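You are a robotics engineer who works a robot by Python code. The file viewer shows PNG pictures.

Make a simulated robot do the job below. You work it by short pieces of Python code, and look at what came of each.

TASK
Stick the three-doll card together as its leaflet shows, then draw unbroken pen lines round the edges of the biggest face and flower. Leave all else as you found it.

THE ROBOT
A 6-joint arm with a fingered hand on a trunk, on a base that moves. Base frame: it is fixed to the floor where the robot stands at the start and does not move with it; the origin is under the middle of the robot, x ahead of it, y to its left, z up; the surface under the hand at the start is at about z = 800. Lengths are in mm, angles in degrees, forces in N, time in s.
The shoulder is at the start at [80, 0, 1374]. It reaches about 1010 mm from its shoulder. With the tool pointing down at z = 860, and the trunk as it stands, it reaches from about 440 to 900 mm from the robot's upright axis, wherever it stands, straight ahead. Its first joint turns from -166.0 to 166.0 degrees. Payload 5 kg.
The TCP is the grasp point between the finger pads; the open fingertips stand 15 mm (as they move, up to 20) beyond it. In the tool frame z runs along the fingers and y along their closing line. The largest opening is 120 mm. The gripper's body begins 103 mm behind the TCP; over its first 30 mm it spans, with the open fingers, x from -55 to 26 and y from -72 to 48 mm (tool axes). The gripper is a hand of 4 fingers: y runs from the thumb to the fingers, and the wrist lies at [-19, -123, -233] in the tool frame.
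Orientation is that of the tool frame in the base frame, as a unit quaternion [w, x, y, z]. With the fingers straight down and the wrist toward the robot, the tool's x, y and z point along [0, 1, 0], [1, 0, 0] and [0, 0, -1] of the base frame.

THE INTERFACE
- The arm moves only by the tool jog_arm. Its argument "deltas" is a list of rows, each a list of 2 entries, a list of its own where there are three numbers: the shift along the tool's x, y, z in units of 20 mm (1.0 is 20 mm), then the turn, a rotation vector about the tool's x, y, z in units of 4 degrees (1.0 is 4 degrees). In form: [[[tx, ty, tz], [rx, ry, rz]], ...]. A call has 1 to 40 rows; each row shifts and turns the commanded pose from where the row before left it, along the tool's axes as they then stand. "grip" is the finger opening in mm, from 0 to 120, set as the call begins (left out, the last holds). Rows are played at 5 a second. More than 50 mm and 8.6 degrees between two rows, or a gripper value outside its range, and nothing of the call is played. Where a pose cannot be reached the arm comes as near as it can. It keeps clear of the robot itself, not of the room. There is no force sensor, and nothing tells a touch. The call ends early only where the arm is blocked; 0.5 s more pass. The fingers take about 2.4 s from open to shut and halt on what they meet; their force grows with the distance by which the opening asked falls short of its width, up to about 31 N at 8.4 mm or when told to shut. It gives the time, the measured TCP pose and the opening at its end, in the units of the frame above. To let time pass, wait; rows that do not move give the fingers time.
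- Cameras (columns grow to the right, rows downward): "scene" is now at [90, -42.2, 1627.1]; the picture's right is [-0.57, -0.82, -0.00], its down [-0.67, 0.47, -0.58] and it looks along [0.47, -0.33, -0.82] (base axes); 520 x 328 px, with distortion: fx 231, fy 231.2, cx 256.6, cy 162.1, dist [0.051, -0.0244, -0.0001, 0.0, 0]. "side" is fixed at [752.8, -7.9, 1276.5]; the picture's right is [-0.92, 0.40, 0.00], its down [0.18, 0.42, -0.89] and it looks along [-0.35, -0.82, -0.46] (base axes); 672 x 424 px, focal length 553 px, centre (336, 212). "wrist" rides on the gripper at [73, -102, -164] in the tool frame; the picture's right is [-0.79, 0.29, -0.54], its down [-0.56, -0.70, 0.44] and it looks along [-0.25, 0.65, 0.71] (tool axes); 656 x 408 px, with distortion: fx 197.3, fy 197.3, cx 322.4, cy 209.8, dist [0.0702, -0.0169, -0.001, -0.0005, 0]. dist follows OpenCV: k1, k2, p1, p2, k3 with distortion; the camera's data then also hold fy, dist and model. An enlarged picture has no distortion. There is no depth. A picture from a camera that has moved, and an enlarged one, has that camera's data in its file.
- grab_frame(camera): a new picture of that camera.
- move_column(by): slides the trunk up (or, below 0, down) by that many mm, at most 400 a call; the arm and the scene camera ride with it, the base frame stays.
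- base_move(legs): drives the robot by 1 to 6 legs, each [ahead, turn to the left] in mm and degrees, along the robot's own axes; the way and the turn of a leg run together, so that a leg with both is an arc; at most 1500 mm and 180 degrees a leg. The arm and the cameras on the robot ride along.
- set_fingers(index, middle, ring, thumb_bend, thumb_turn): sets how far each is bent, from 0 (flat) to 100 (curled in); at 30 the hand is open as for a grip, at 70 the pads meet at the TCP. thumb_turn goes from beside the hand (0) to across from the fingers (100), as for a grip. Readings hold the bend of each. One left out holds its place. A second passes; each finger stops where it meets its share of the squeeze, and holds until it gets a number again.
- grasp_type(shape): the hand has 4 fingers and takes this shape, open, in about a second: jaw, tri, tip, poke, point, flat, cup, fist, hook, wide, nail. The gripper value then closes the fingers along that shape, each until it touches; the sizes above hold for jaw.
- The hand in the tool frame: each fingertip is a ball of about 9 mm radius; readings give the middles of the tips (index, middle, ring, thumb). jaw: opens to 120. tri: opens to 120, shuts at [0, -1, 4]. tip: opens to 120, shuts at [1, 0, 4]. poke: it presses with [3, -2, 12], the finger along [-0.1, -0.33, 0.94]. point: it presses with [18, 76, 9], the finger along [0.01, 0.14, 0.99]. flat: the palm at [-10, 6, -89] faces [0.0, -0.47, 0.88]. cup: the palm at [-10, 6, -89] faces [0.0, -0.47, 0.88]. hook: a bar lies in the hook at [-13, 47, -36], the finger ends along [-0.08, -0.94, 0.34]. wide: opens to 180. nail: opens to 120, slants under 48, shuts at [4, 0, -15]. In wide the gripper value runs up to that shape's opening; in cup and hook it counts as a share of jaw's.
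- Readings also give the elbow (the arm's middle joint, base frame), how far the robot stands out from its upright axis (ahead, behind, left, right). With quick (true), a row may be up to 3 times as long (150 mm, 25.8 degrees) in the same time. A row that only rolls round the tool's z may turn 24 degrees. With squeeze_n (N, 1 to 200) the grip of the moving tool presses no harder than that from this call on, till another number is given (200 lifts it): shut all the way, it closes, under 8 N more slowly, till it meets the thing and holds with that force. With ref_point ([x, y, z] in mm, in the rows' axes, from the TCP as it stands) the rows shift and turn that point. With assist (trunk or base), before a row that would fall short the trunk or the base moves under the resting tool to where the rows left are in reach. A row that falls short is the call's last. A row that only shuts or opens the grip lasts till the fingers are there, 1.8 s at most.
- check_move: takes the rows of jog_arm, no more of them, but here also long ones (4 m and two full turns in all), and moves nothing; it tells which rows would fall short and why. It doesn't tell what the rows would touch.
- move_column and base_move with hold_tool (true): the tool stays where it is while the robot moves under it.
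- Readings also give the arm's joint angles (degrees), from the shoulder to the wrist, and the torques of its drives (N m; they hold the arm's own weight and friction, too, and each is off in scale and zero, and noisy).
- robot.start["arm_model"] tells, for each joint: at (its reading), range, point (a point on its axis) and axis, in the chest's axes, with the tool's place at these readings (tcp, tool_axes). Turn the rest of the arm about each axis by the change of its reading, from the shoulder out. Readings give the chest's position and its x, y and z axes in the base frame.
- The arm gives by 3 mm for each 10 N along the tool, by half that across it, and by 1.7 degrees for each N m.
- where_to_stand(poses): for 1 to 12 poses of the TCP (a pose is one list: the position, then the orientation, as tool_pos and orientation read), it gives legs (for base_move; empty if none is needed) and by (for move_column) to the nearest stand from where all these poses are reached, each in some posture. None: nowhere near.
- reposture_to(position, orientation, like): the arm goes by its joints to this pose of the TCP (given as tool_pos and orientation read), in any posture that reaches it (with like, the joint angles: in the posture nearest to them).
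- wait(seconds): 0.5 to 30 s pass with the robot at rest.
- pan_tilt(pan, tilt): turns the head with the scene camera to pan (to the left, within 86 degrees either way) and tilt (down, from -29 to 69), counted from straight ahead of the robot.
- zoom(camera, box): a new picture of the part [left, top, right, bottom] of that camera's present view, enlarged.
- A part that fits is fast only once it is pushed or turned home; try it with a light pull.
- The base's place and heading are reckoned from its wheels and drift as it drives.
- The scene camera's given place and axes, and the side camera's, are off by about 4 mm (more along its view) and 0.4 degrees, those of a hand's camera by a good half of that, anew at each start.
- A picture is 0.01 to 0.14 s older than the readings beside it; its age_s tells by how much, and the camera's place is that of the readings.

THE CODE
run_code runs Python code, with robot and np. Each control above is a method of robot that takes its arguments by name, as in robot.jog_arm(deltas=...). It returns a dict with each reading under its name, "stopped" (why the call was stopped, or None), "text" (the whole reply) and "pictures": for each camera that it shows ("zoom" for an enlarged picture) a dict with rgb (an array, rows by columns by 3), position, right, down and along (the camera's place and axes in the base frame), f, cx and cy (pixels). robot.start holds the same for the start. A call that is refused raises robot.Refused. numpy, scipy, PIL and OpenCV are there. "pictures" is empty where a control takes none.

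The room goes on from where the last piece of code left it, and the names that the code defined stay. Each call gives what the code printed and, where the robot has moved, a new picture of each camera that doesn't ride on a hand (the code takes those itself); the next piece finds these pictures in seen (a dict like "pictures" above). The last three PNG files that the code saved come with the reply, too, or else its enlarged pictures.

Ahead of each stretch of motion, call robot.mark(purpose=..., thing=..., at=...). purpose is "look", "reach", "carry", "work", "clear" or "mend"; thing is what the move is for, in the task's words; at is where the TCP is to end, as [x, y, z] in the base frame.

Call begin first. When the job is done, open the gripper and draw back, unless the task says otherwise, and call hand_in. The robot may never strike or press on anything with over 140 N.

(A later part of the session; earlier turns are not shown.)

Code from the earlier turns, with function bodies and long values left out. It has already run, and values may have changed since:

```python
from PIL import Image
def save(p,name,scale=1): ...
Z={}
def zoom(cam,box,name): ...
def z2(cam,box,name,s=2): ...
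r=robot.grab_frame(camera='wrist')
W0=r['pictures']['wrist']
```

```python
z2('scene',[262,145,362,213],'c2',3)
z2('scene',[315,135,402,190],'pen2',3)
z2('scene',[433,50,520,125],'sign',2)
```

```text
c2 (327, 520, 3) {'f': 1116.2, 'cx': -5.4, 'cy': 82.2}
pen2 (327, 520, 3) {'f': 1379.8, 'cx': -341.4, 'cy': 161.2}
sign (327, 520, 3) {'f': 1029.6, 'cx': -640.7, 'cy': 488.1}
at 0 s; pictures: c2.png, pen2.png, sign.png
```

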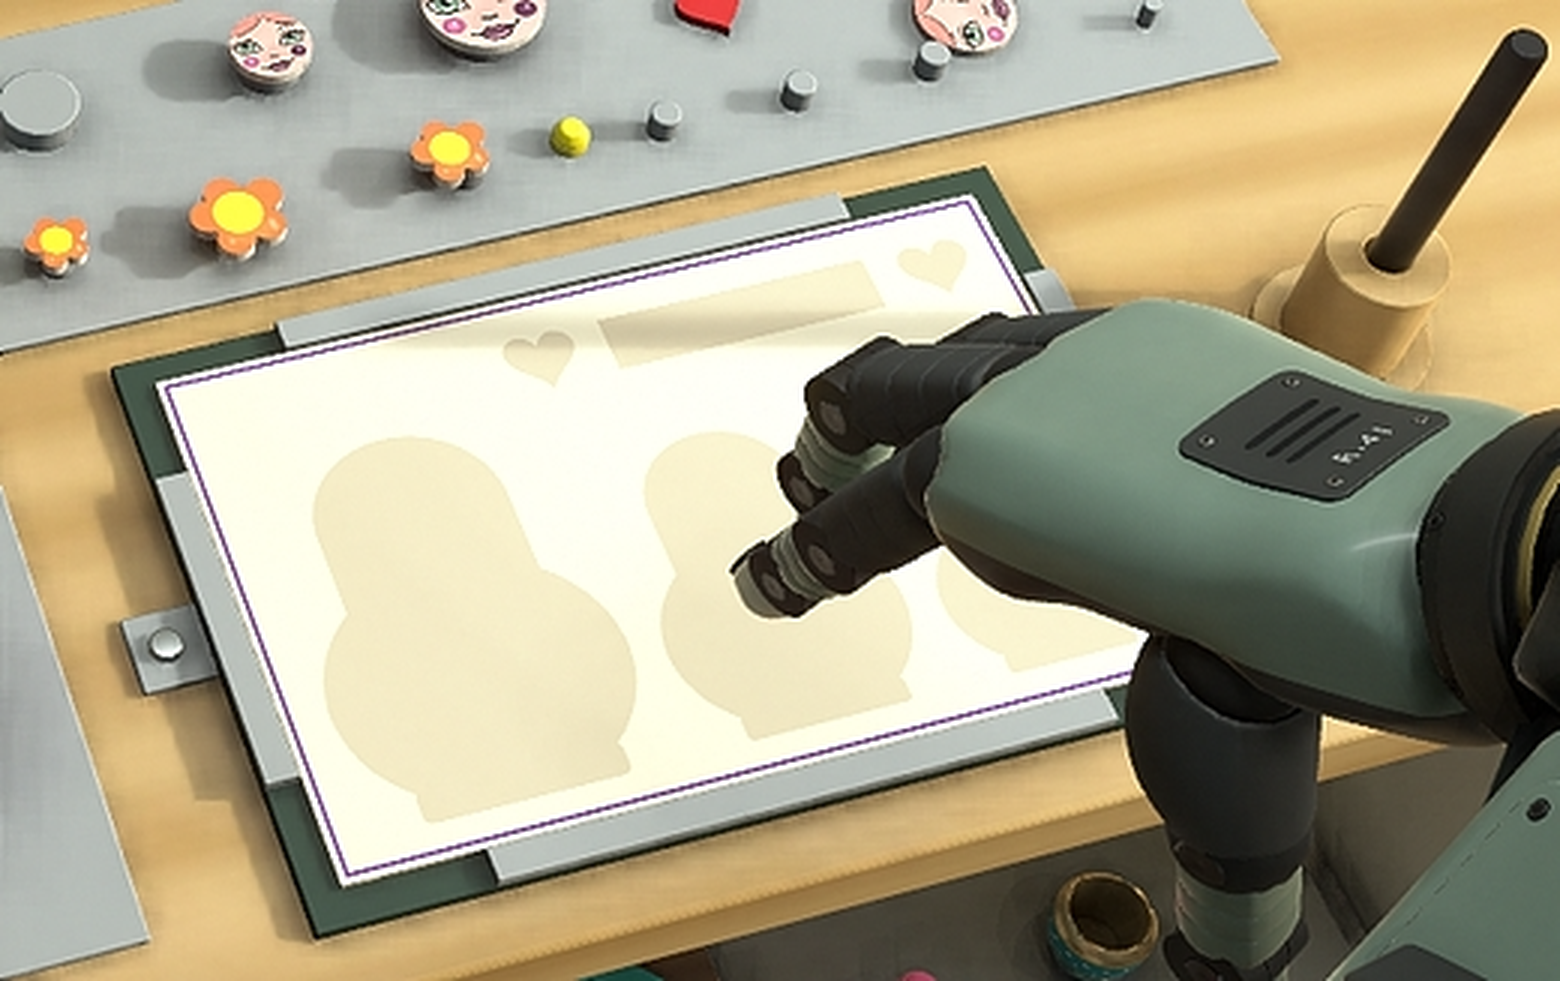

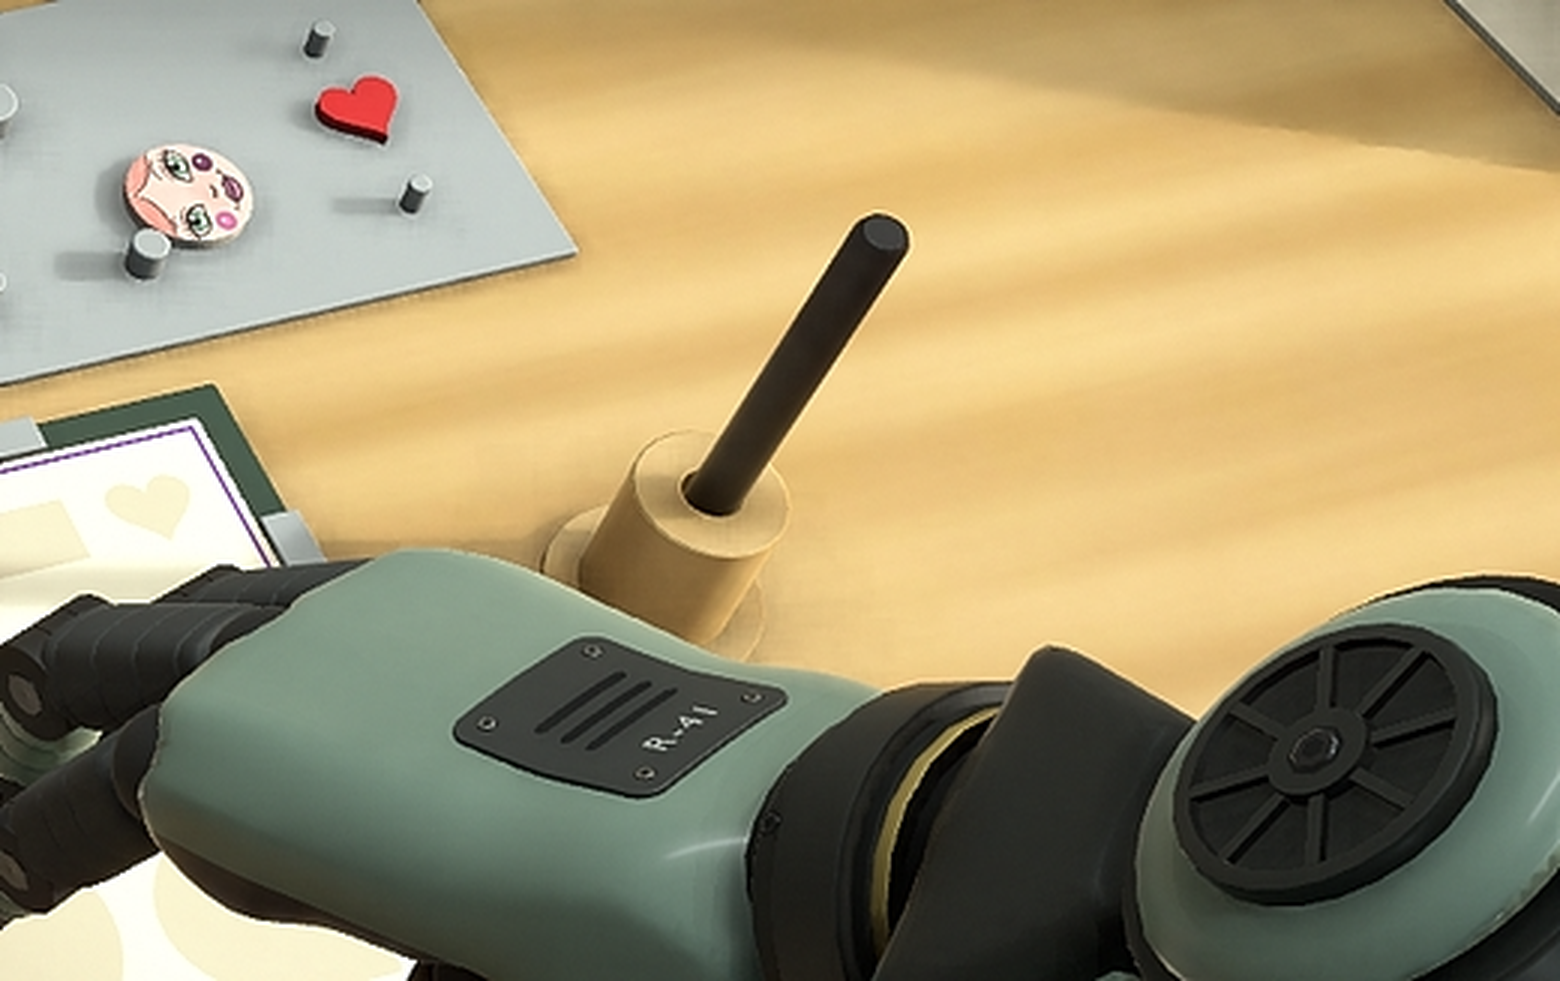

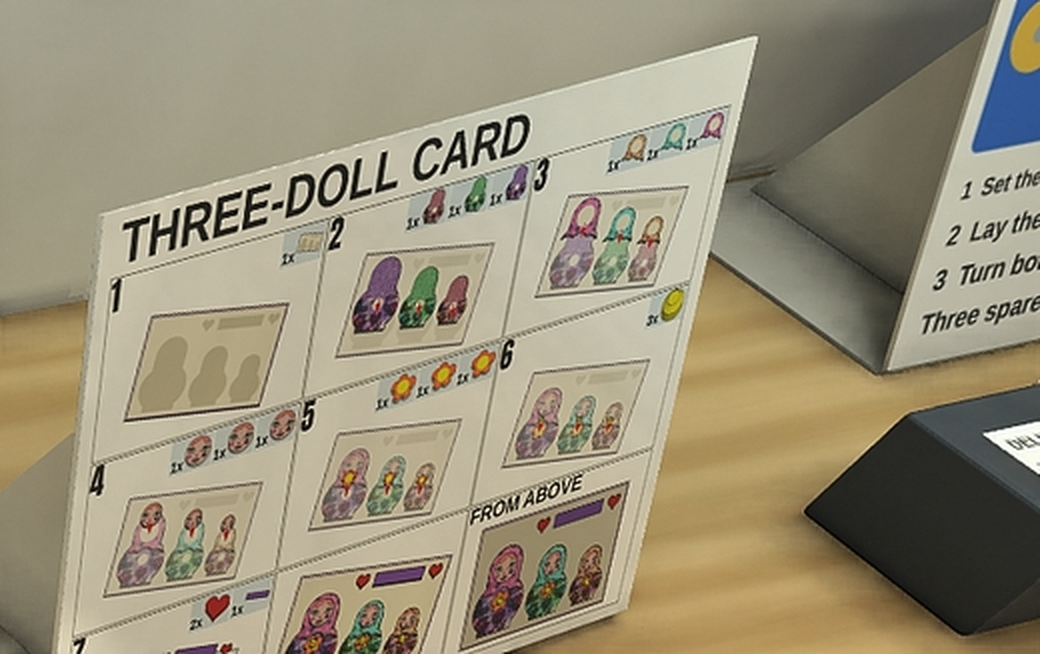

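```python
import cv2
from scipy.spatial.transform import Rotation as Rot
from scipy.optimize import least_squares
def camR(p):
    R=np.array([p['right'],p['down'],p['along']],float)
    U,S,Vt=np.linalg.svd(R); return U@Vt
def ray(p,u,v,s=1):
    R=camR(p); d=R.T@np.array([(u/s-p['cx'])/p['f'],(v/s-p['cy'])/p.get('fy',p['f']),1.]); return np.array(p['position'],float),d/np.linalg.norm(d)
def proj(p,X,s=1):
    X=np.asarray(X,float); q=(X-p['position'])@camR(p).T
    return np.stack([(q[...,0]/q[...,2]*p['f']+p['cx'])*s,(q[...,1]/q[...,2]*p.get('fy',p['f'])+p['cy'])*s],-1)
def onz(p,u,v,z,s=1):
    o,d=ray(p,u,v,s); return o+d*(z-o[2])/d[2]
def tri(rs):
    A=np.zeros((3,3));b=np.zeros(3)
    for o,d in rs:
        M=np.eye(3)-np.outer(d,d);A+=M;b+=M@o
    X=np.linalg.solve(A,b)
    return X,[np.linalg.norm(np.cross(X-o,d)) for o,d in rs]
np.set_printoptions(precision=2,suppress=True,linewidth=160)
pairs={'cTL':(('c1',364,732,2),('c2',165,386,3)),'cTR':(('c1',220,98,2),('c2',968,201,3)),'cBL':(('c1',1063,697,2),('c2',349,875,3)),
'trayTR':(('s1',161,63,2),('p3',1358,132,3)),'trayBR':(('s1',961,40,2),('p3',1553,432,3)),
'post1':(('s1',406,122,2),('p3',1310,222,3)),'post2':(('s1',804,110,2),('p3',1402,370,3)),
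'h2tip':(('s1',659,137,2),('p3',1371,323,3)),'h1tip':(('s1',633,699,2),('p3',906,396,3)),
'faceBmouth':(('s2',551,313,2),('p3',632,400,3)),'flB':(('s3',1046,235,2),('p3',325,613,3)),'flS':(('s3',1057,676,2),('p3',112,647,3)),'flM':(('s2',928,476,2),('p3',575,538,3)),
'gem':(('s2',886,274,2),('p3',718,513,3)),'postbig':(('s3',445,650,2),('p3',91,484,3)),'faceMcheek':(('s1',641,332,2),('p3',1195,349,3)),
'pentop':(('pen1',658,75,2),('pen2',884,236,3)),'penhole':(('pen1',615,524,2),('pen2',713,492,3)),
'boardTL':(('c1',314,788,2),('c2',111,367,3)),'boardBL':(('c1',1137,745,2),('c2',315,935,3))}
for k,(a,b) in pairs.items():
    X,e=tri([ray(Z[a[0]],*a[1:]),ray(Z[b[0]],*b[1:])]); print(k,X,np.round(e,2))
```

```text
cTL [ 501.9  -399.09  796.93] [4.9 4.9]
cTR [ 415.64 -642.95  796.32] [5.61 5.61]
cBL [ 347.98 -345.91  795.59] [4.36 4.36]
trayTR [ 510.28 -805.92  792.74] [6.72 6.72]
trayBR [ 401.31 -767.81  792.52] [5.84 5.84]
post1 [ 488.9  -761.13  802.27] [6.46 6.46]
post2 [ 436.5  -742.85  801.97] [6.27 6.27]
h2tip [ 454.97 -751.87  797.26] [6.03 6.03]
h1tip [ 508.53 -628.81  797.4 ] [5.43 5.43]
faceBmouth [ 545.14 -561.49  806.37] [5.47 5.47]
flB [ 535.84 -451.02  806.39] [5.22 5.22]
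flS [ 558.57 -399.92  806.11] [5.17 5.17]
flM [ 517.91 -519.39  806.32] [5.39 5.39]
gem [ 505.42 -558.66  801.35] [5.61 5.61]
postbig [ 607.4  -428.16  802.29] [5.45 5.45]
faceMcheek [ 476.17 -705.8   797.02] [6.05 6.05]
pentop [ 313.63 -702.37  933.37] [5.01 5.01]
penhole [ 316.77 -702.1   833.85] [4.86 4.86]
boardTL [ 518.38 -391.66  793.49] [5.16 5.16]
boardBL [ 340.53 -329.05  793.01] [4.81 4.81]
at 0 s; pictures: none, as the robot has not moved
```

```python
z2('side',[480,160,648,275],'hand1',2)
z2('wrist',[160,50,350,168],'wa',2)
z2('wrist',[235,130,375,217],'wb',2)
```

```text
hand1 (424, 672, 3) {'f': 2038.2, 'cx': -504.6, 'cy': 191.7}
wa (412, 656, 3) {'f': 705.4, 'cx': 557.6, 'cy': 552.0}
wb (412, 656, 3) {'f': 934.0, 'cx': 408.0, 'cy': 375.3}
at 0 s; pictures: hand1.png, wa.png, wb.png
```

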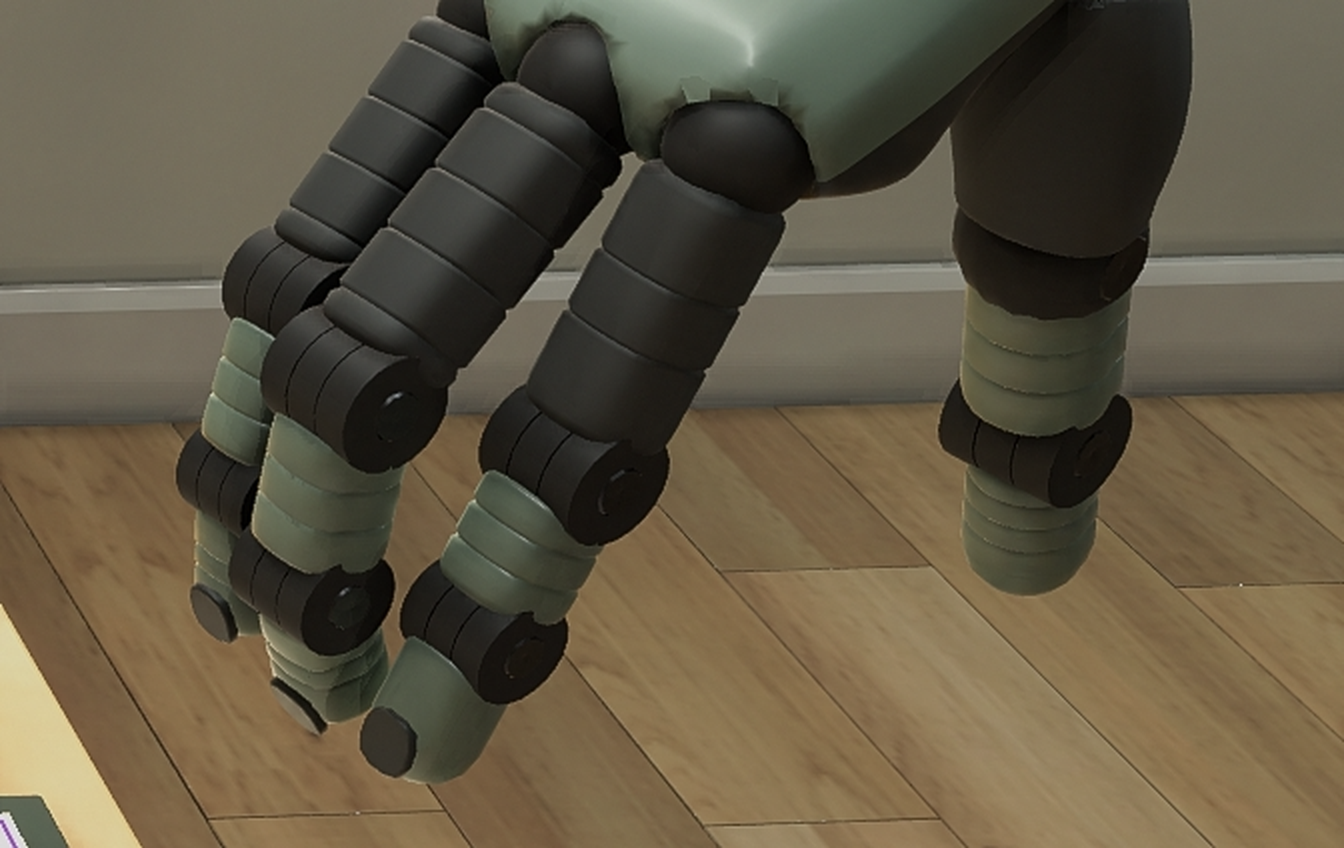

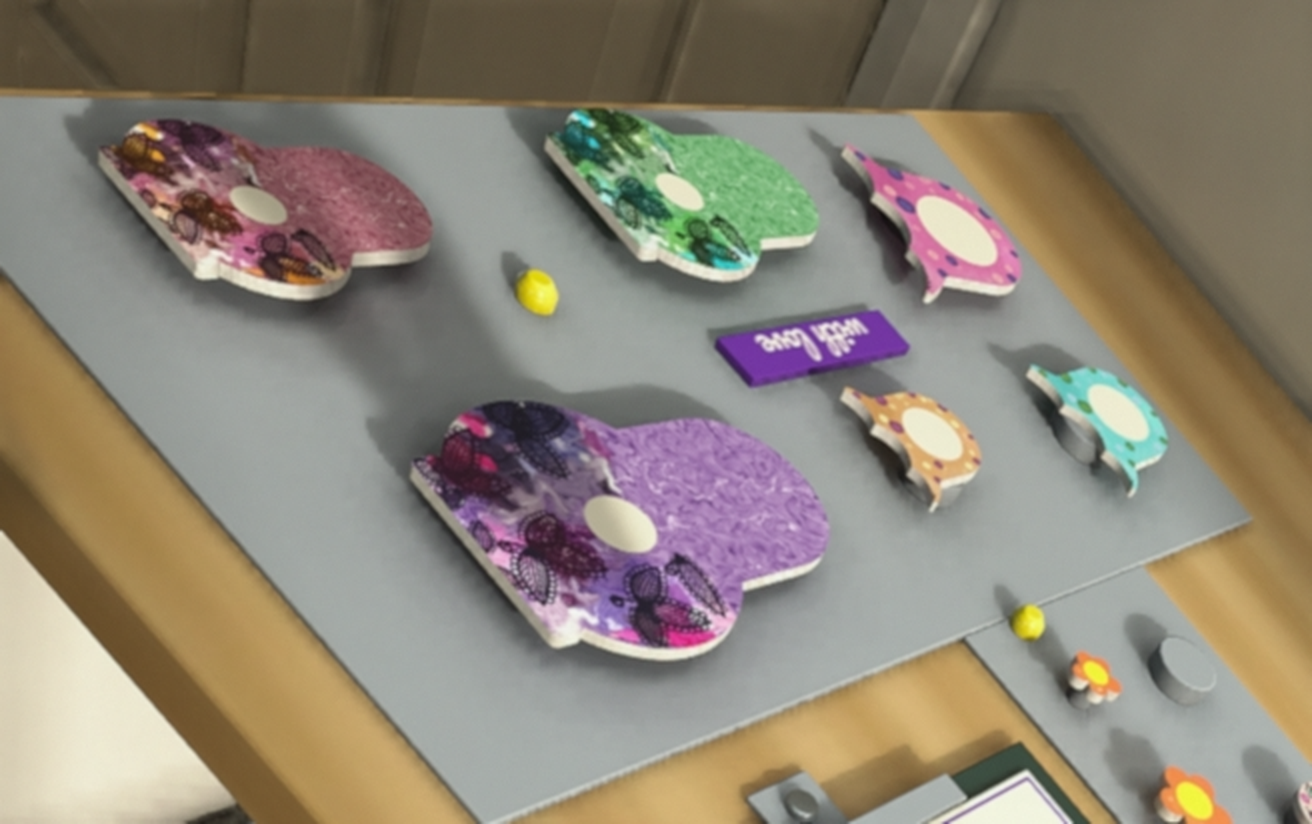

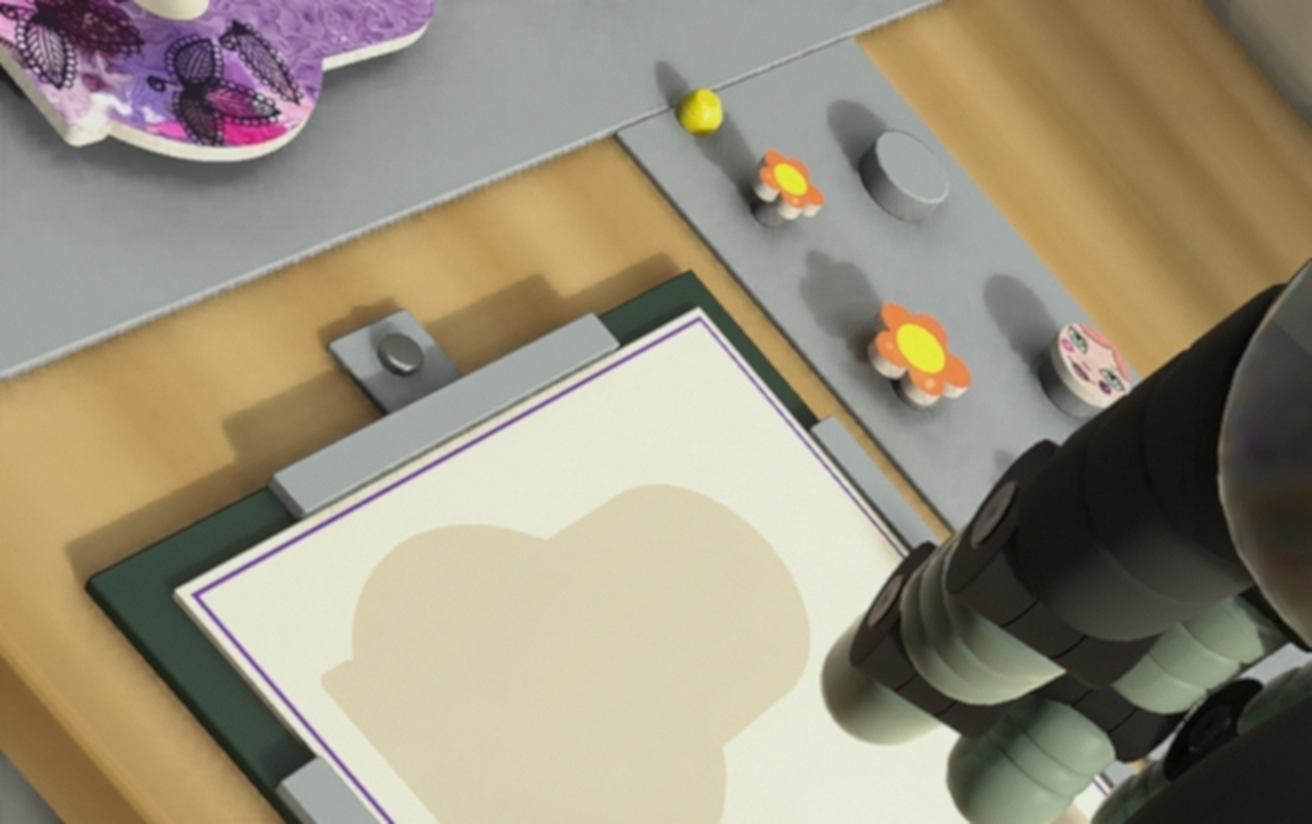

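```python
AM=robot.start['arm_model']
q0=np.array(AM['at']);PTS=np.array(AM['point']);AX=np.array(AM['axis']);RNG=np.array(AM['range'])
T0=np.eye(4);T0[:3,:3]=np.array(AM['tool_axes']).T;T0[:3,3]=AM['tcp']
JI=[0,1,3,4,5,6]
def fk(q,chest=(0,0,1375.2),full=False):
    T=np.eye(4);T[:3,3]=chest;pts=[]
    for i in JI:
        pts.append((T@np.r_[PTS[i],1])[:3])
        R=Rot.from_rotvec(AX[i]/np.linalg.norm(AX[i])*np.radians(q[i]-q0[i])).as_matrix()
        A=np.eye(4);A[:3,:3]=R;A[:3,3]=PTS[i]-R@PTS[i];T=T@A
    T=T@T0
    return (T,pts) if full else T
def Rdown(yaw):
    c,s=np.cos(np.radians(yaw)),np.sin(np.radians(yaw))
    y=np.array([c,s,0]);z=np.array([0,0,-1.]);return np.array([np.cross(y,z),y,z]).T
def ik(p,R,qi,chest=(0,0,1375.2)):
    def f(x):
        q=np.zeros(7);q[JI]=x;T=fk(q,chest)
        return np.r_[T[:3,3]-p,300*Rot.from_matrix(T[:3,:3]@R.T).as_rotvec()]
    lo=RNG[JI,0];hi=RNG[JI,1]
    s=least_squares(f,np.clip(np.array(qi)[JI],lo+.1,hi-.1),bounds=(lo,hi),max_nfev=40)
    q=np.zeros(7);q[JI]=s.x;return q,np.linalg.norm(s.fun)
CA=-19.3
def uv(X):
    c,s=np.cos(np.radians(CA)),np.sin(np.radians(CA));X=np.asarray(X,float)
    return np.stack([X[...,0]*s-X[...,1]*c,X[...,0]*c+X[...,1]*s],-1)
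def xy(u,v):
    c,s=np.cos(np.radians(CA)),np.sin(np.radians(CA));return np.array([u*s+v*c,-u*c+v*s])
locs={'bodyB':onz(Z['p2'],1000,370,806,3),'bodyS':onz(Z['p2'],500,610,806,3),'bodyM':onz(Z['p1'],385,680,806,3),'scB':onz(Z['p1'],415,305,806,3),'scM':onz(Z['p1'],785,212,806,3),'scS':onz(Z['p1'],845,560,806,3),
'ban':onz(Z['p1'],640,645,797,3),'gem1':onz(Z['p2'],576,370,798,3),'gem2':onz(Z['p1'],1155,572,798,3),'faceM':onz(Z['p3'],1183,378,797,3),'h2':onz(Z['p3'],1345,295,797,3),'cB':onz(Z['c2'],440,580,797,3),'cH2':onz(Z['c2'],930,262,797,3),'cS':onz(Z['c2'],1020,560,797,3),'pen':np.array([315,-702,880.])}
for k,p in locs.items():
    out=[]
    for yaw in (CA+135,CA+90,CA+45,CA,CA-45,CA-90,CA-135):
        q,e=ik(p,Rdown(yaw),q0); out.append('%4.0f/%4.0f'%(e,q[5]))
    print('%6s'%k,p.round(0),uv(p).round(0),' '.join(out))
```

```text
bodyB [ 483. -265.  806.] [ 91. 544.]   39/-115    0/-113    0/ -93    0/ -74    0/ -79    0/-103   40/-115
 bodyS [ 496. -144.  806.] [-28. 516.]   61/-115    0/-111    0/ -88    0/ -72    0/ -87    0/-113   78/-115
 bodyM [ 642. -195.  806.] [-28. 670.]   18/ -98    0/ -96    0/ -80    0/ -68    0/ -81    0/-101    3/-100
   scB [ 738. -256.  806.] [ -2. 781.]   96/ -91   47/ -76    0/ -66    0/ -58    0/ -69   15/ -77   76/ -93
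   scM [ 710. -349.  806.] [ 95. 785.]  111/ -92   67/ -78    2/ -58    0/ -57    0/ -64   13/ -73   77/ -90
   scS [ 608. -303.  806.] [ 85. 674.]   35/-100    0/ -94    0/ -82    0/ -68    0/ -75    0/ -95    0/ -97
   ban [ 621. -252.  797.] [ 33. 670.]   27/ -98    0/ -95    0/ -80    0/ -67    0/ -76    0/ -97    1/ -98
  gem1 [ 542. -189.  798.] [ -1. 574.]   20/-115    0/-107    0/ -86    0/ -70    0/ -83    0/-107   37/-115
  gem2 [ 567. -366.  798.] [158. 656.]   41/-100    4/ -88    0/ -84    0/ -68    0/ -71    0/ -91    0/-101
 faceM [ 466. -689.  797.] [496. 668.]  172/ -91  153/ -83  101/ -67   37/ -46    0/ -35   24/ -51   85/ -73
    h2 [ 462. -746.  797.] [552. 683.]  208/ -88  190/ -81  139/ -64   77/ -44   39/ -30   59/ -46  118/ -68
    cB [ 402. -419.  797.] [262. 518.]    3/-115    0/-112    0/ -98    0/ -78    0/ -70    0/ -89    0/-111
   cH2 [ 402. -610.  797.] [443. 581.]  104/ -98   85/ -91   34/ -75    0/ -67    0/ -59    0/ -71   14/ -79
    cS [ 312. -558.  797.] [424. 479.]   59/-103   30/ -97    0/ -93    0/ -79    0/ -66    0/ -77    0/ -98
   pen [ 315. -702.  880.] [558. 529.]  130/-101  105/ -97   57/ -82    0/ -71    0/ -66    0/ -73    9/ -79
at 0 s; pictures: none, as the robot has not moved
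```

```python
from scipy import ndimage as ndi
from skimage import measure
```

```text
Traceback (most recent call last):
  File "code10", line 3, in <module>
    from skimage import measure
ModuleNotFoundError: No module named 'skimage'
at 0 s; pictures: none, as the robot has not moved
```

```python
from scipy import ndimage as ndi
def samp(img,P):
    P=np.asarray(P,float)
    return np.stack([ndi.map_coordinates(img[...,c].astype(np.float32),[P[...,1]-.5,P[...,0]-.5],order=1,mode='nearest') for c in range(img.shape[2])],-1)
def blob(p,u,v,s,tol=38):
    img=cv2.GaussianBlur(p['rgb'].astype(np.float32),(0,0),0.6);u/=s;v/=s
    c=img[int(v)-1:int(v)+2,int(u)-1:int(u)+2].reshape(-1,3).mean(0)
    K=4;big=cv2.resize(img,None,fx=K,fy=K,interpolation=cv2.INTER_LINEAR)
    m=np.linalg.norm(big-c,axis=2)<tol
    l,n=ndi.label(m);m=ndi.binary_fill_holes(l==l[int(v*K),int(u*K)])
    cs,_=cv2.findContours(m.astype(np.uint8),cv2.RETR_EXTERNAL,cv2.CHAIN_APPROX_NONE)
    e=cv2.fitEllipse(max(cs,key=len));return np.array([(e[0][0]+.5)/K,(e[0][1]+.5)/K]),np.array(e[1])/K
def ridge(p,A,B,w=3,n=30):
    A=np.array(A,float);B=np.array(B,float);d=(B-A)/np.linalg.norm(B-A);nn=np.array([-d[1],d[0]])
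    ts=np.linspace(-w,w,int(8*w)+1);P=[]
    for t in np.linspace(0,1,n):
        c=A+(B-A)*t;col=samp(p['rgb'],c+ts[:,None]*nn);g=(col[:,0]+col[:,2])/2-col[:,1];g=g-np.percentile(g,20);g=np.clip(g-0.3*g.max(),0,None)
        if g.max()>5:P.append(c+nn*(g@ts)/g.sum())
    P=np.array(P);m=P.mean(0);return m,np.linalg.svd(P-m)[2][0]
def pcorner(p,C,A,B,s,L=40):
    C,A,B=[np.array(x,float)/s for x in (C,A,B)];ls=[]
    for E in(A,B):
        d=(E-C)/np.linalg.norm(E-C);ls.append(ridge(p,C+d*5,C+d*min(L,np.linalg.norm(E-C))))
    t=np.linalg.solve(np.array([ls[0][1],-ls[1][1]]).T,ls[1][0]-ls[0][0]);return ls[0][0]+t[0]*ls[0][1]
camof={k:('side' if k in('s1','s2','s3','c1','pen1','hand1') else 'wrist' if k in('wa','wb') else 'scene') for k in Z}
for k in Z:Z[k]['cam']=camof[k]
OBS=[]
def ob(name,pic,uvp,sig=0.5):OBS.append((name,Z[pic],np.array(uvp,float),sig))
for name,pic,u,v,s in [('scB','p1',416,304,3),('scM','p1',786,212,3),('scS','p1',845,560,3),('bM','p1',401,737,3),('flS','p1',1279,529,3),('flB','p1',1504,494,3),
 ('bB','p2',1016,432,3),('bS','p2',512,663,3),('bM','p2',400,96,3),('flB','p3',325,613,3),('flS','p3',112,647,3),('flM','p3',575,538,3),
 ('flB','s3',1046,235,2),('flS','s3',1057,676,2),('flM','s2',928,476,2),('flS','wb',790,180,2),('flB','wb',921,349,2),
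 ('bB','wa',620,524,2),('bS','wa',259,204,2),('bM','wa',679,191,2),('scB','wa',956,229,2),('scM','wa',1118,411,2),('scS','wa',933,433,2)]:
    c,e=blob(Z[pic],u,v,s,45);print(name,pic,c*s,(u,v),e);ob(name,pic,c,0.3)
for name,pic,C,A,B,s in [('cTL','c1',(364,732),(220,98),(1063,697),2),('cTR','c1',(220,98),(364,732),(740,81),2),('cBR','c1',(740,81),(220,98),(1063,697),2),('cBL','c1',(1063,697),(364,732),(740,81),2),
 ('cTL','c2',(165,386),(968,201),(349,875),3),('cTR','c2',(968,201),(165,386),(1030,305),3),('cBL','c2',(349,875),(165,386),(1125,674),3),('cTL','wb',(701,318),(195,595),(895,548),2),('cBL','wb',(195,595),(701,318),(388,822),2)]:
    c=pcorner(Z[pic],C,A,B,s);print(name,pic,c*s,C);ob(name,pic,c,0.3)
for k in ['trayTR','trayBR','post1','post2','h2tip','h1tip','faceBmouth','postbig','faceMcheek','pentop']:
    for a in pairs[k]: ob(k,a[0],np.array(a[1:3])/a[3],0.7)
ob('postbig','wb',np.array([911,167])/2,1);ob('LtrayTR','wa',np.array([1251,519])/2,1);ob('LtrayTR','p1',np.array([952,51])/3,.7);ob('LtrayBR','wa',np.array([484,823])/2,1.5);ob('LtrayBR','p2',np.array([1396,752])/3,.7)
```

```text
scB p1 [415.8  304.42] (416, 304) [36.03 47.73]
scM p1 [785.59 213.42] (786, 212) [28.24 37.37]
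scS p1 [845.04 562.59] (845, 560) [25.61 31.76]
bM p1 [400.92 737.05] (401, 737) [18.13 22.6 ]
flS p1 [1279.82  529.66] (1279, 529) [10.34 12.74]
flB p1 [1504.14  494.83] (1504, 494) [16.08 20.3 ]
bB p2 [1016.17  427.67] (1016, 432) [22.94 30.29]
bS p2 [512.14 665.2 ] (512, 663) [18.26 20.78]
bM p2 [399.95  95.26] (400, 96) [18.17 22.78]
flB p3 [326.68 613.96] (325, 613) [15.39 19.4 ]
flS p3 [112.78 647.16] (112, 647) [ 9.69 12.19]
flM p3 [575.86 538.72] (575, 538) [12.24 15.56]
flB s3 [1046.64  235.43] (1046, 235) [54.93 77.62]
flS s3 [1056.8   676.62] (1057, 676) [41.8  54.72]
flM s2 [928.3  476.69] (928, 476) [37.28 57.78]
flS wb [790.36 179.55] (790, 180) [10.52 18.48]
flB wb [920.75 348.61] (921, 349) [16.83 28.59]
bB wa [623.26 524.32] (620, 524) [22.53 38.69]
bS wa [255.87 206.01] (259, 204) [16.05 30.85]
bM wa [679.83 191.87] (679, 191) [11.37 26.14]
scB wa [957.18 230.92] (956, 229) [20.1 48.1]
scM wa [1118.61  412.69] (1118, 411) [16.58 36.42]
scS wa [932.53 434.12] (933, 433) [17.47 34.61]
cTL c1 [363.91 732.13] (364, 732)
cTR c1 [221.25  98.2 ] (220, 98)
cBR c1 [737.56  81.94] (740, 81)
cBL c1 [1063.31  698.6 ] (1063, 697)
cTL c2 [166.07 387.76] (165, 386)
cTR c2 [967.59 201.95] (968, 201)
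cBL c2 [347.4  875.19] (349, 875)
cTL wb [700.21 318.38] (701, 318)
cBL wb [194.56 595.21] (195, 595)
at 0 s; pictures: none, as the robot has not moved
```

```python
OBS=[o for o in OBS if not(o[0] in('bB','bS'))]
ob('bB','p2',np.array([1016,432.5])/3,.6);ob('bB','wa',np.array([620.5,524])/2,.8);ob('bS','p2',np.array([512,663.5])/3,.6);ob('bS','wa',np.array([259,204.5])/2,.8)
CORR={'scene':np.zeros(6),'side':np.zeros(6),'wrist':np.zeros(6)}
def cor(p,C=None):
    c=(C or CORR)[p['cam']];R=camR(p)
    q=dict(p);q['position']=np.array(p['position'])+R.T@c[:3]
    R2=Rot.from_rotvec(np.radians(c[3:])).as_matrix()@R
    q['right'],q['down'],q['along']=R2;return q
PRI={'scene':np.array([3,3,5,.35,.35,.35]),'side':np.array([3,3,5,.35,.35,.35]),'wrist':np.array([1.8,1.8,2.8,.2,.2,.2])}
GROUPS=[(['cTL','cTR','cBL','cBR'],0.1),(['scB','scM','scS','bB','bM','bS','flB','flM','flS','faceBmouth'],0.15),(['post1','post2','postbig'],0.2),(['trayTR','trayBR','LtrayTR','LtrayBR'],0.3),(['h2tip','h1tip','faceMcheek'],0.2)]
KNOWN=[]  # (pic, 3D point, pixel, sigma)
PT={}
def BA(verbose=True):
    names=sorted({o[0] for o in OBS})
    X0=[]
    for n in names:
        rs=[ray(cor(o[1]),*o[2]) for o in OBS if o[0]==n]
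        X0.append(PT[n] if n in PT else tri(rs)[0] if len(rs)>1 else rs[0][0]+rs[0][1]*(797-rs[0][0][2])/rs[0][1][2])
    cams=list(CORR);idx={n:i for i,n in enumerate(names)}
    def f(x):
        C={c:x[6*i:6*i+6] for i,c in enumerate(cams)};X=x[18:].reshape(-1,3);r=[];cache={}
        def cc(p):
            if id(p) not in cache:cache[id(p)]=cor(p,C)
            return cache[id(p)]
        for n,p,w,sg in OBS:r+=list((proj(cc(p),X[idx[n]])-w)/sg)
        for p,P,w,sg in KNOWN:r+=list((proj(cc(p),P)-w)/sg)
        for c in cams:r+=list(C[c]/PRI[c])
        for g,sg in GROUPS:
            zz=np.array([X[idx[n],2] for n in g if n in idx]);r+=list((zz-zz.mean())/sg)
        return np.array(r)
    s=least_squares(f,np.r_[np.concatenate([CORR[c] for c in cams]),np.ravel(X0)],loss='soft_l1',max_nfev=30)
    for i,c in enumerate(cams):CORR[c]=s.x[6*i:6*i+6].copy()
    for n in names:PT[n]=s.x[18+3*idx[n]:21+3*idx[n]].copy()
    if verbose:
        print(CORR,'rms',np.sqrt(np.mean(s.fun**2)))
        for n in names:print(n,PT[n],uv(PT[n]),[ (o[1]['cam'][:2],tuple(np.round(proj(cor(o[1]),PT[n])-o[2],1))) for o in OBS if o[0]==n])
    return s
s=BA()
def pose(r):
    w,x,y,z=r['orientation'];return np.array(r['tool_pos'],float),Rot.from_quat([x,y,z,w]).as_matrix()
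from PIL import ImageDraw
def drawtips(p,r,name,s=2,rad=9):
    P,R=pose(r);im=Image.fromarray(p['rgb']).resize((p['rgb'].shape[1]*s,p['rgb'].shape[0]*s),Image.LANCZOS);d=ImageDraw.Draw(im);c=cor(p)
    for t in r['fingertips']:
        X=P+R@np.array(t);n=X-c['position'];n/=np.linalg.norm(n);a=np.cross(n,[0,0,1.]);a/=np.linalg.norm(a);b=np.cross(n,a)
        th=np.linspace(0,2*np.pi,40);w=proj(c,X+rad*(np.cos(th)[:,None]*a+np.sin(th)[:,None]*b),s);d.line([tuple(x) for x in w],fill=(255,0,0),width=1)
    im.save(name)
drawtips(Z['hand1'],robot.start,'t1.png');drawtips(Z['wb'],robot.start,'t2.png');drawtips(Z['c2'],robot.start,'t3.png',3)
```

```text
{'scene': array([-1.8 , -0.78,  0.89, -0.24, -0.16,  0.35]), 'side': array([2.48, 1.62, 0.16, 0.1 , 0.  , 0.79]), 'wrist': array([-0.65,  5.64, -4.98,  0.03,  0.15,  0.13])} rms 4.9425863442776405
LtrayBR [ 363.36 -289.11  802.25] [152.76 438.49] [('wr', (np.float64(-2.3), np.float64(-1.6))), ('sc', (np.float64(-0.1), np.float64(0.1)))]
LtrayTR [ 733.94 -417.75  804.2 ] [151.69 830.77] [('wr', (np.float64(-1.1), np.float64(-3.2))), ('sc', (np.float64(1.1), np.float64(4.2)))]
bB [ 468.04 -261.83  813.  ] [ 92.42 528.28] [('sc', (np.float64(0.2), np.float64(0.3))), ('wr', (np.float64(-0.4), np.float64(-0.0)))]
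bM [ 624.18 -192.7   812.09] [-24.43 652.79] [('sc', (np.float64(0.0), np.float64(0.3))), ('sc', (np.float64(-0.0), np.float64(-0.0))), ('wr', (np.float64(0.3), np.float64(-0.1)))]
bS [ 483.88 -143.33  812.1 ] [-24.66 504.06] [('sc', (np.float64(-0.3), np.float64(-0.4))), ('wr', (np.float64(0.1), np.float64(0.0)))]
cBL [ 349.01 -343.19  802.97] [208.56 442.82] [('si', (np.float64(0.3), np.float64(0.6))), ('sc', (np.float64(-1.1), np.float64(-1.1))), ('wr', (np.float64(-0.1), np.float64(0.7)))]
cBR [ 260.69 -590.05  801.2 ] [470.73 441.06] [('si', (np.float64(1.3), np.float64(-3.6)))]
cTL [ 501.01 -396.68  801.54] [208.79 603.96] [('si', (np.float64(0.0), np.float64(0.5))), ('sc', (np.float64(-0.4), np.float64(-0.4))), ('wr', (np.float64(-0.1), np.float64(3.3)))]
cTR [ 416.19 -640.38  800.66] [466.83 604.46] [('si', (np.float64(0.2), np.float64(-0.5))), ('sc', (np.float64(-0.1), np.float64(-0.4)))]
faceBmouth [ 544.85 -559.1   809.43] [347.6  699.02] [('si', (np.float64(-0.0), np.float64(-0.9))), ('sc', (np.float64(-0.2), np.float64(0.4)))]
faceMcheek [ 476.39 -705.66  798.45] [508.55 682.85] [('si', (np.float64(-0.1), np.float64(0.3))), ('sc', (np.float64(1.4), np.float64(0.5)))]
flB [ 535.56 -447.31  811.69] [245.17 653.31] [('sc', (np.float64(-2.2), np.float64(-1.1))), ('sc', (np.float64(-2.1), np.float64(-1.0))), ('si', (np.float64(0.2), np.float64(-0.1))), ('wr', (np.float64(0.1), np.float64(0.0)))]
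flM [ 516.01 -516.1   810.08] [316.55 657.59] [('sc', (np.float64(0.1), np.float64(1.5))), ('si', (np.float64(8.4), np.float64(-0.1)))]
flS [ 557.94 -396.29  811.81] [189.61 657.57] [('sc', (np.float64(-1.8), np.float64(-1.1))), ('sc', (np.float64(-1.8), np.float64(-1.0))), ('si', (np.float64(0.2), np.float64(-0.0))), ('wr', (np.float64(0.5), np.float64(0.1)))]
h1tip [ 507.89 -628.43  798.45] [425.25 687.06] [('si', (np.float64(-0.1), np.float64(0.2))), ('sc', (np.float64(1.6), np.float64(1.7)))]
h2tip [ 455.43 -751.97  798.47] [559.18 678.37] [('si', (np.float64(-0.1), np.float64(0.4))), ('sc', (np.float64(1.3), np.float64(0.8)))]
pentop [ 315.12 -703.05  934.94] [559.39 529.77] [('si', (np.float64(0.1), np.float64(2.4))), ('sc', (np.float64(1.4), np.float64(-0.1)))]
post1 [ 489.79 -760.64  803.86] [556.01 713.67] [('si', (np.float64(0.1), np.float64(-0.0))), ('sc', (np.float64(0.6), np.float64(-0.1)))]
post2 [ 437.32 -742.5   804.13] [556.23 658.16] [('si', (np.float64(0.1), np.float64(0.1))), ('sc', (np.float64(1.0), np.float64(-0.3)))]
postbig [ 606.1  -425.32  806.02] [201.09 712.61] [('si', (np.float64(0.0), np.float64(0.7))), ('sc', (np.float64(-0.2), np.float64(0.0))), ('wr', (np.float64(1.0), np.float64(3.2)))]
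scB [ 735.11 -257.65  812.44] [  0.21 778.96] [('sc', (np.float64(0.5), np.float64(1.3))), ('wr', (np.float64(-0.1), np.float64(-0.1)))]
scM [ 704.96 -349.39  814.61] [ 96.76 780.82] [('sc', (np.float64(1.7), np.float64(2.0))), ('wr', (np.float64(-0.3), np.float64(-0.8)))]
scS [ 605.88 -304.46  813.43] [ 87.1  672.45] [('sc', (np.float64(1.0), np.float64(0.9))), ('wr', (np.float64(-0.1), np.float64(-0.2)))]
trayBR [ 402.14 -767.31  794.68] [591.28 633.14] [('si', (np.float64(-0.0), np.float64(-0.1))), ('sc', (np.float64(0.7), np.float64(0.6)))]
trayTR [ 511.36 -805.51  793.92] [591.23 748.86] [('si', (np.float64(0.1), np.float64(-0.1))), ('sc', (np.float64(0.4), np.float64(0.0)))]
at 0 s; pictures: t1.png, t2.png, t3.png
```

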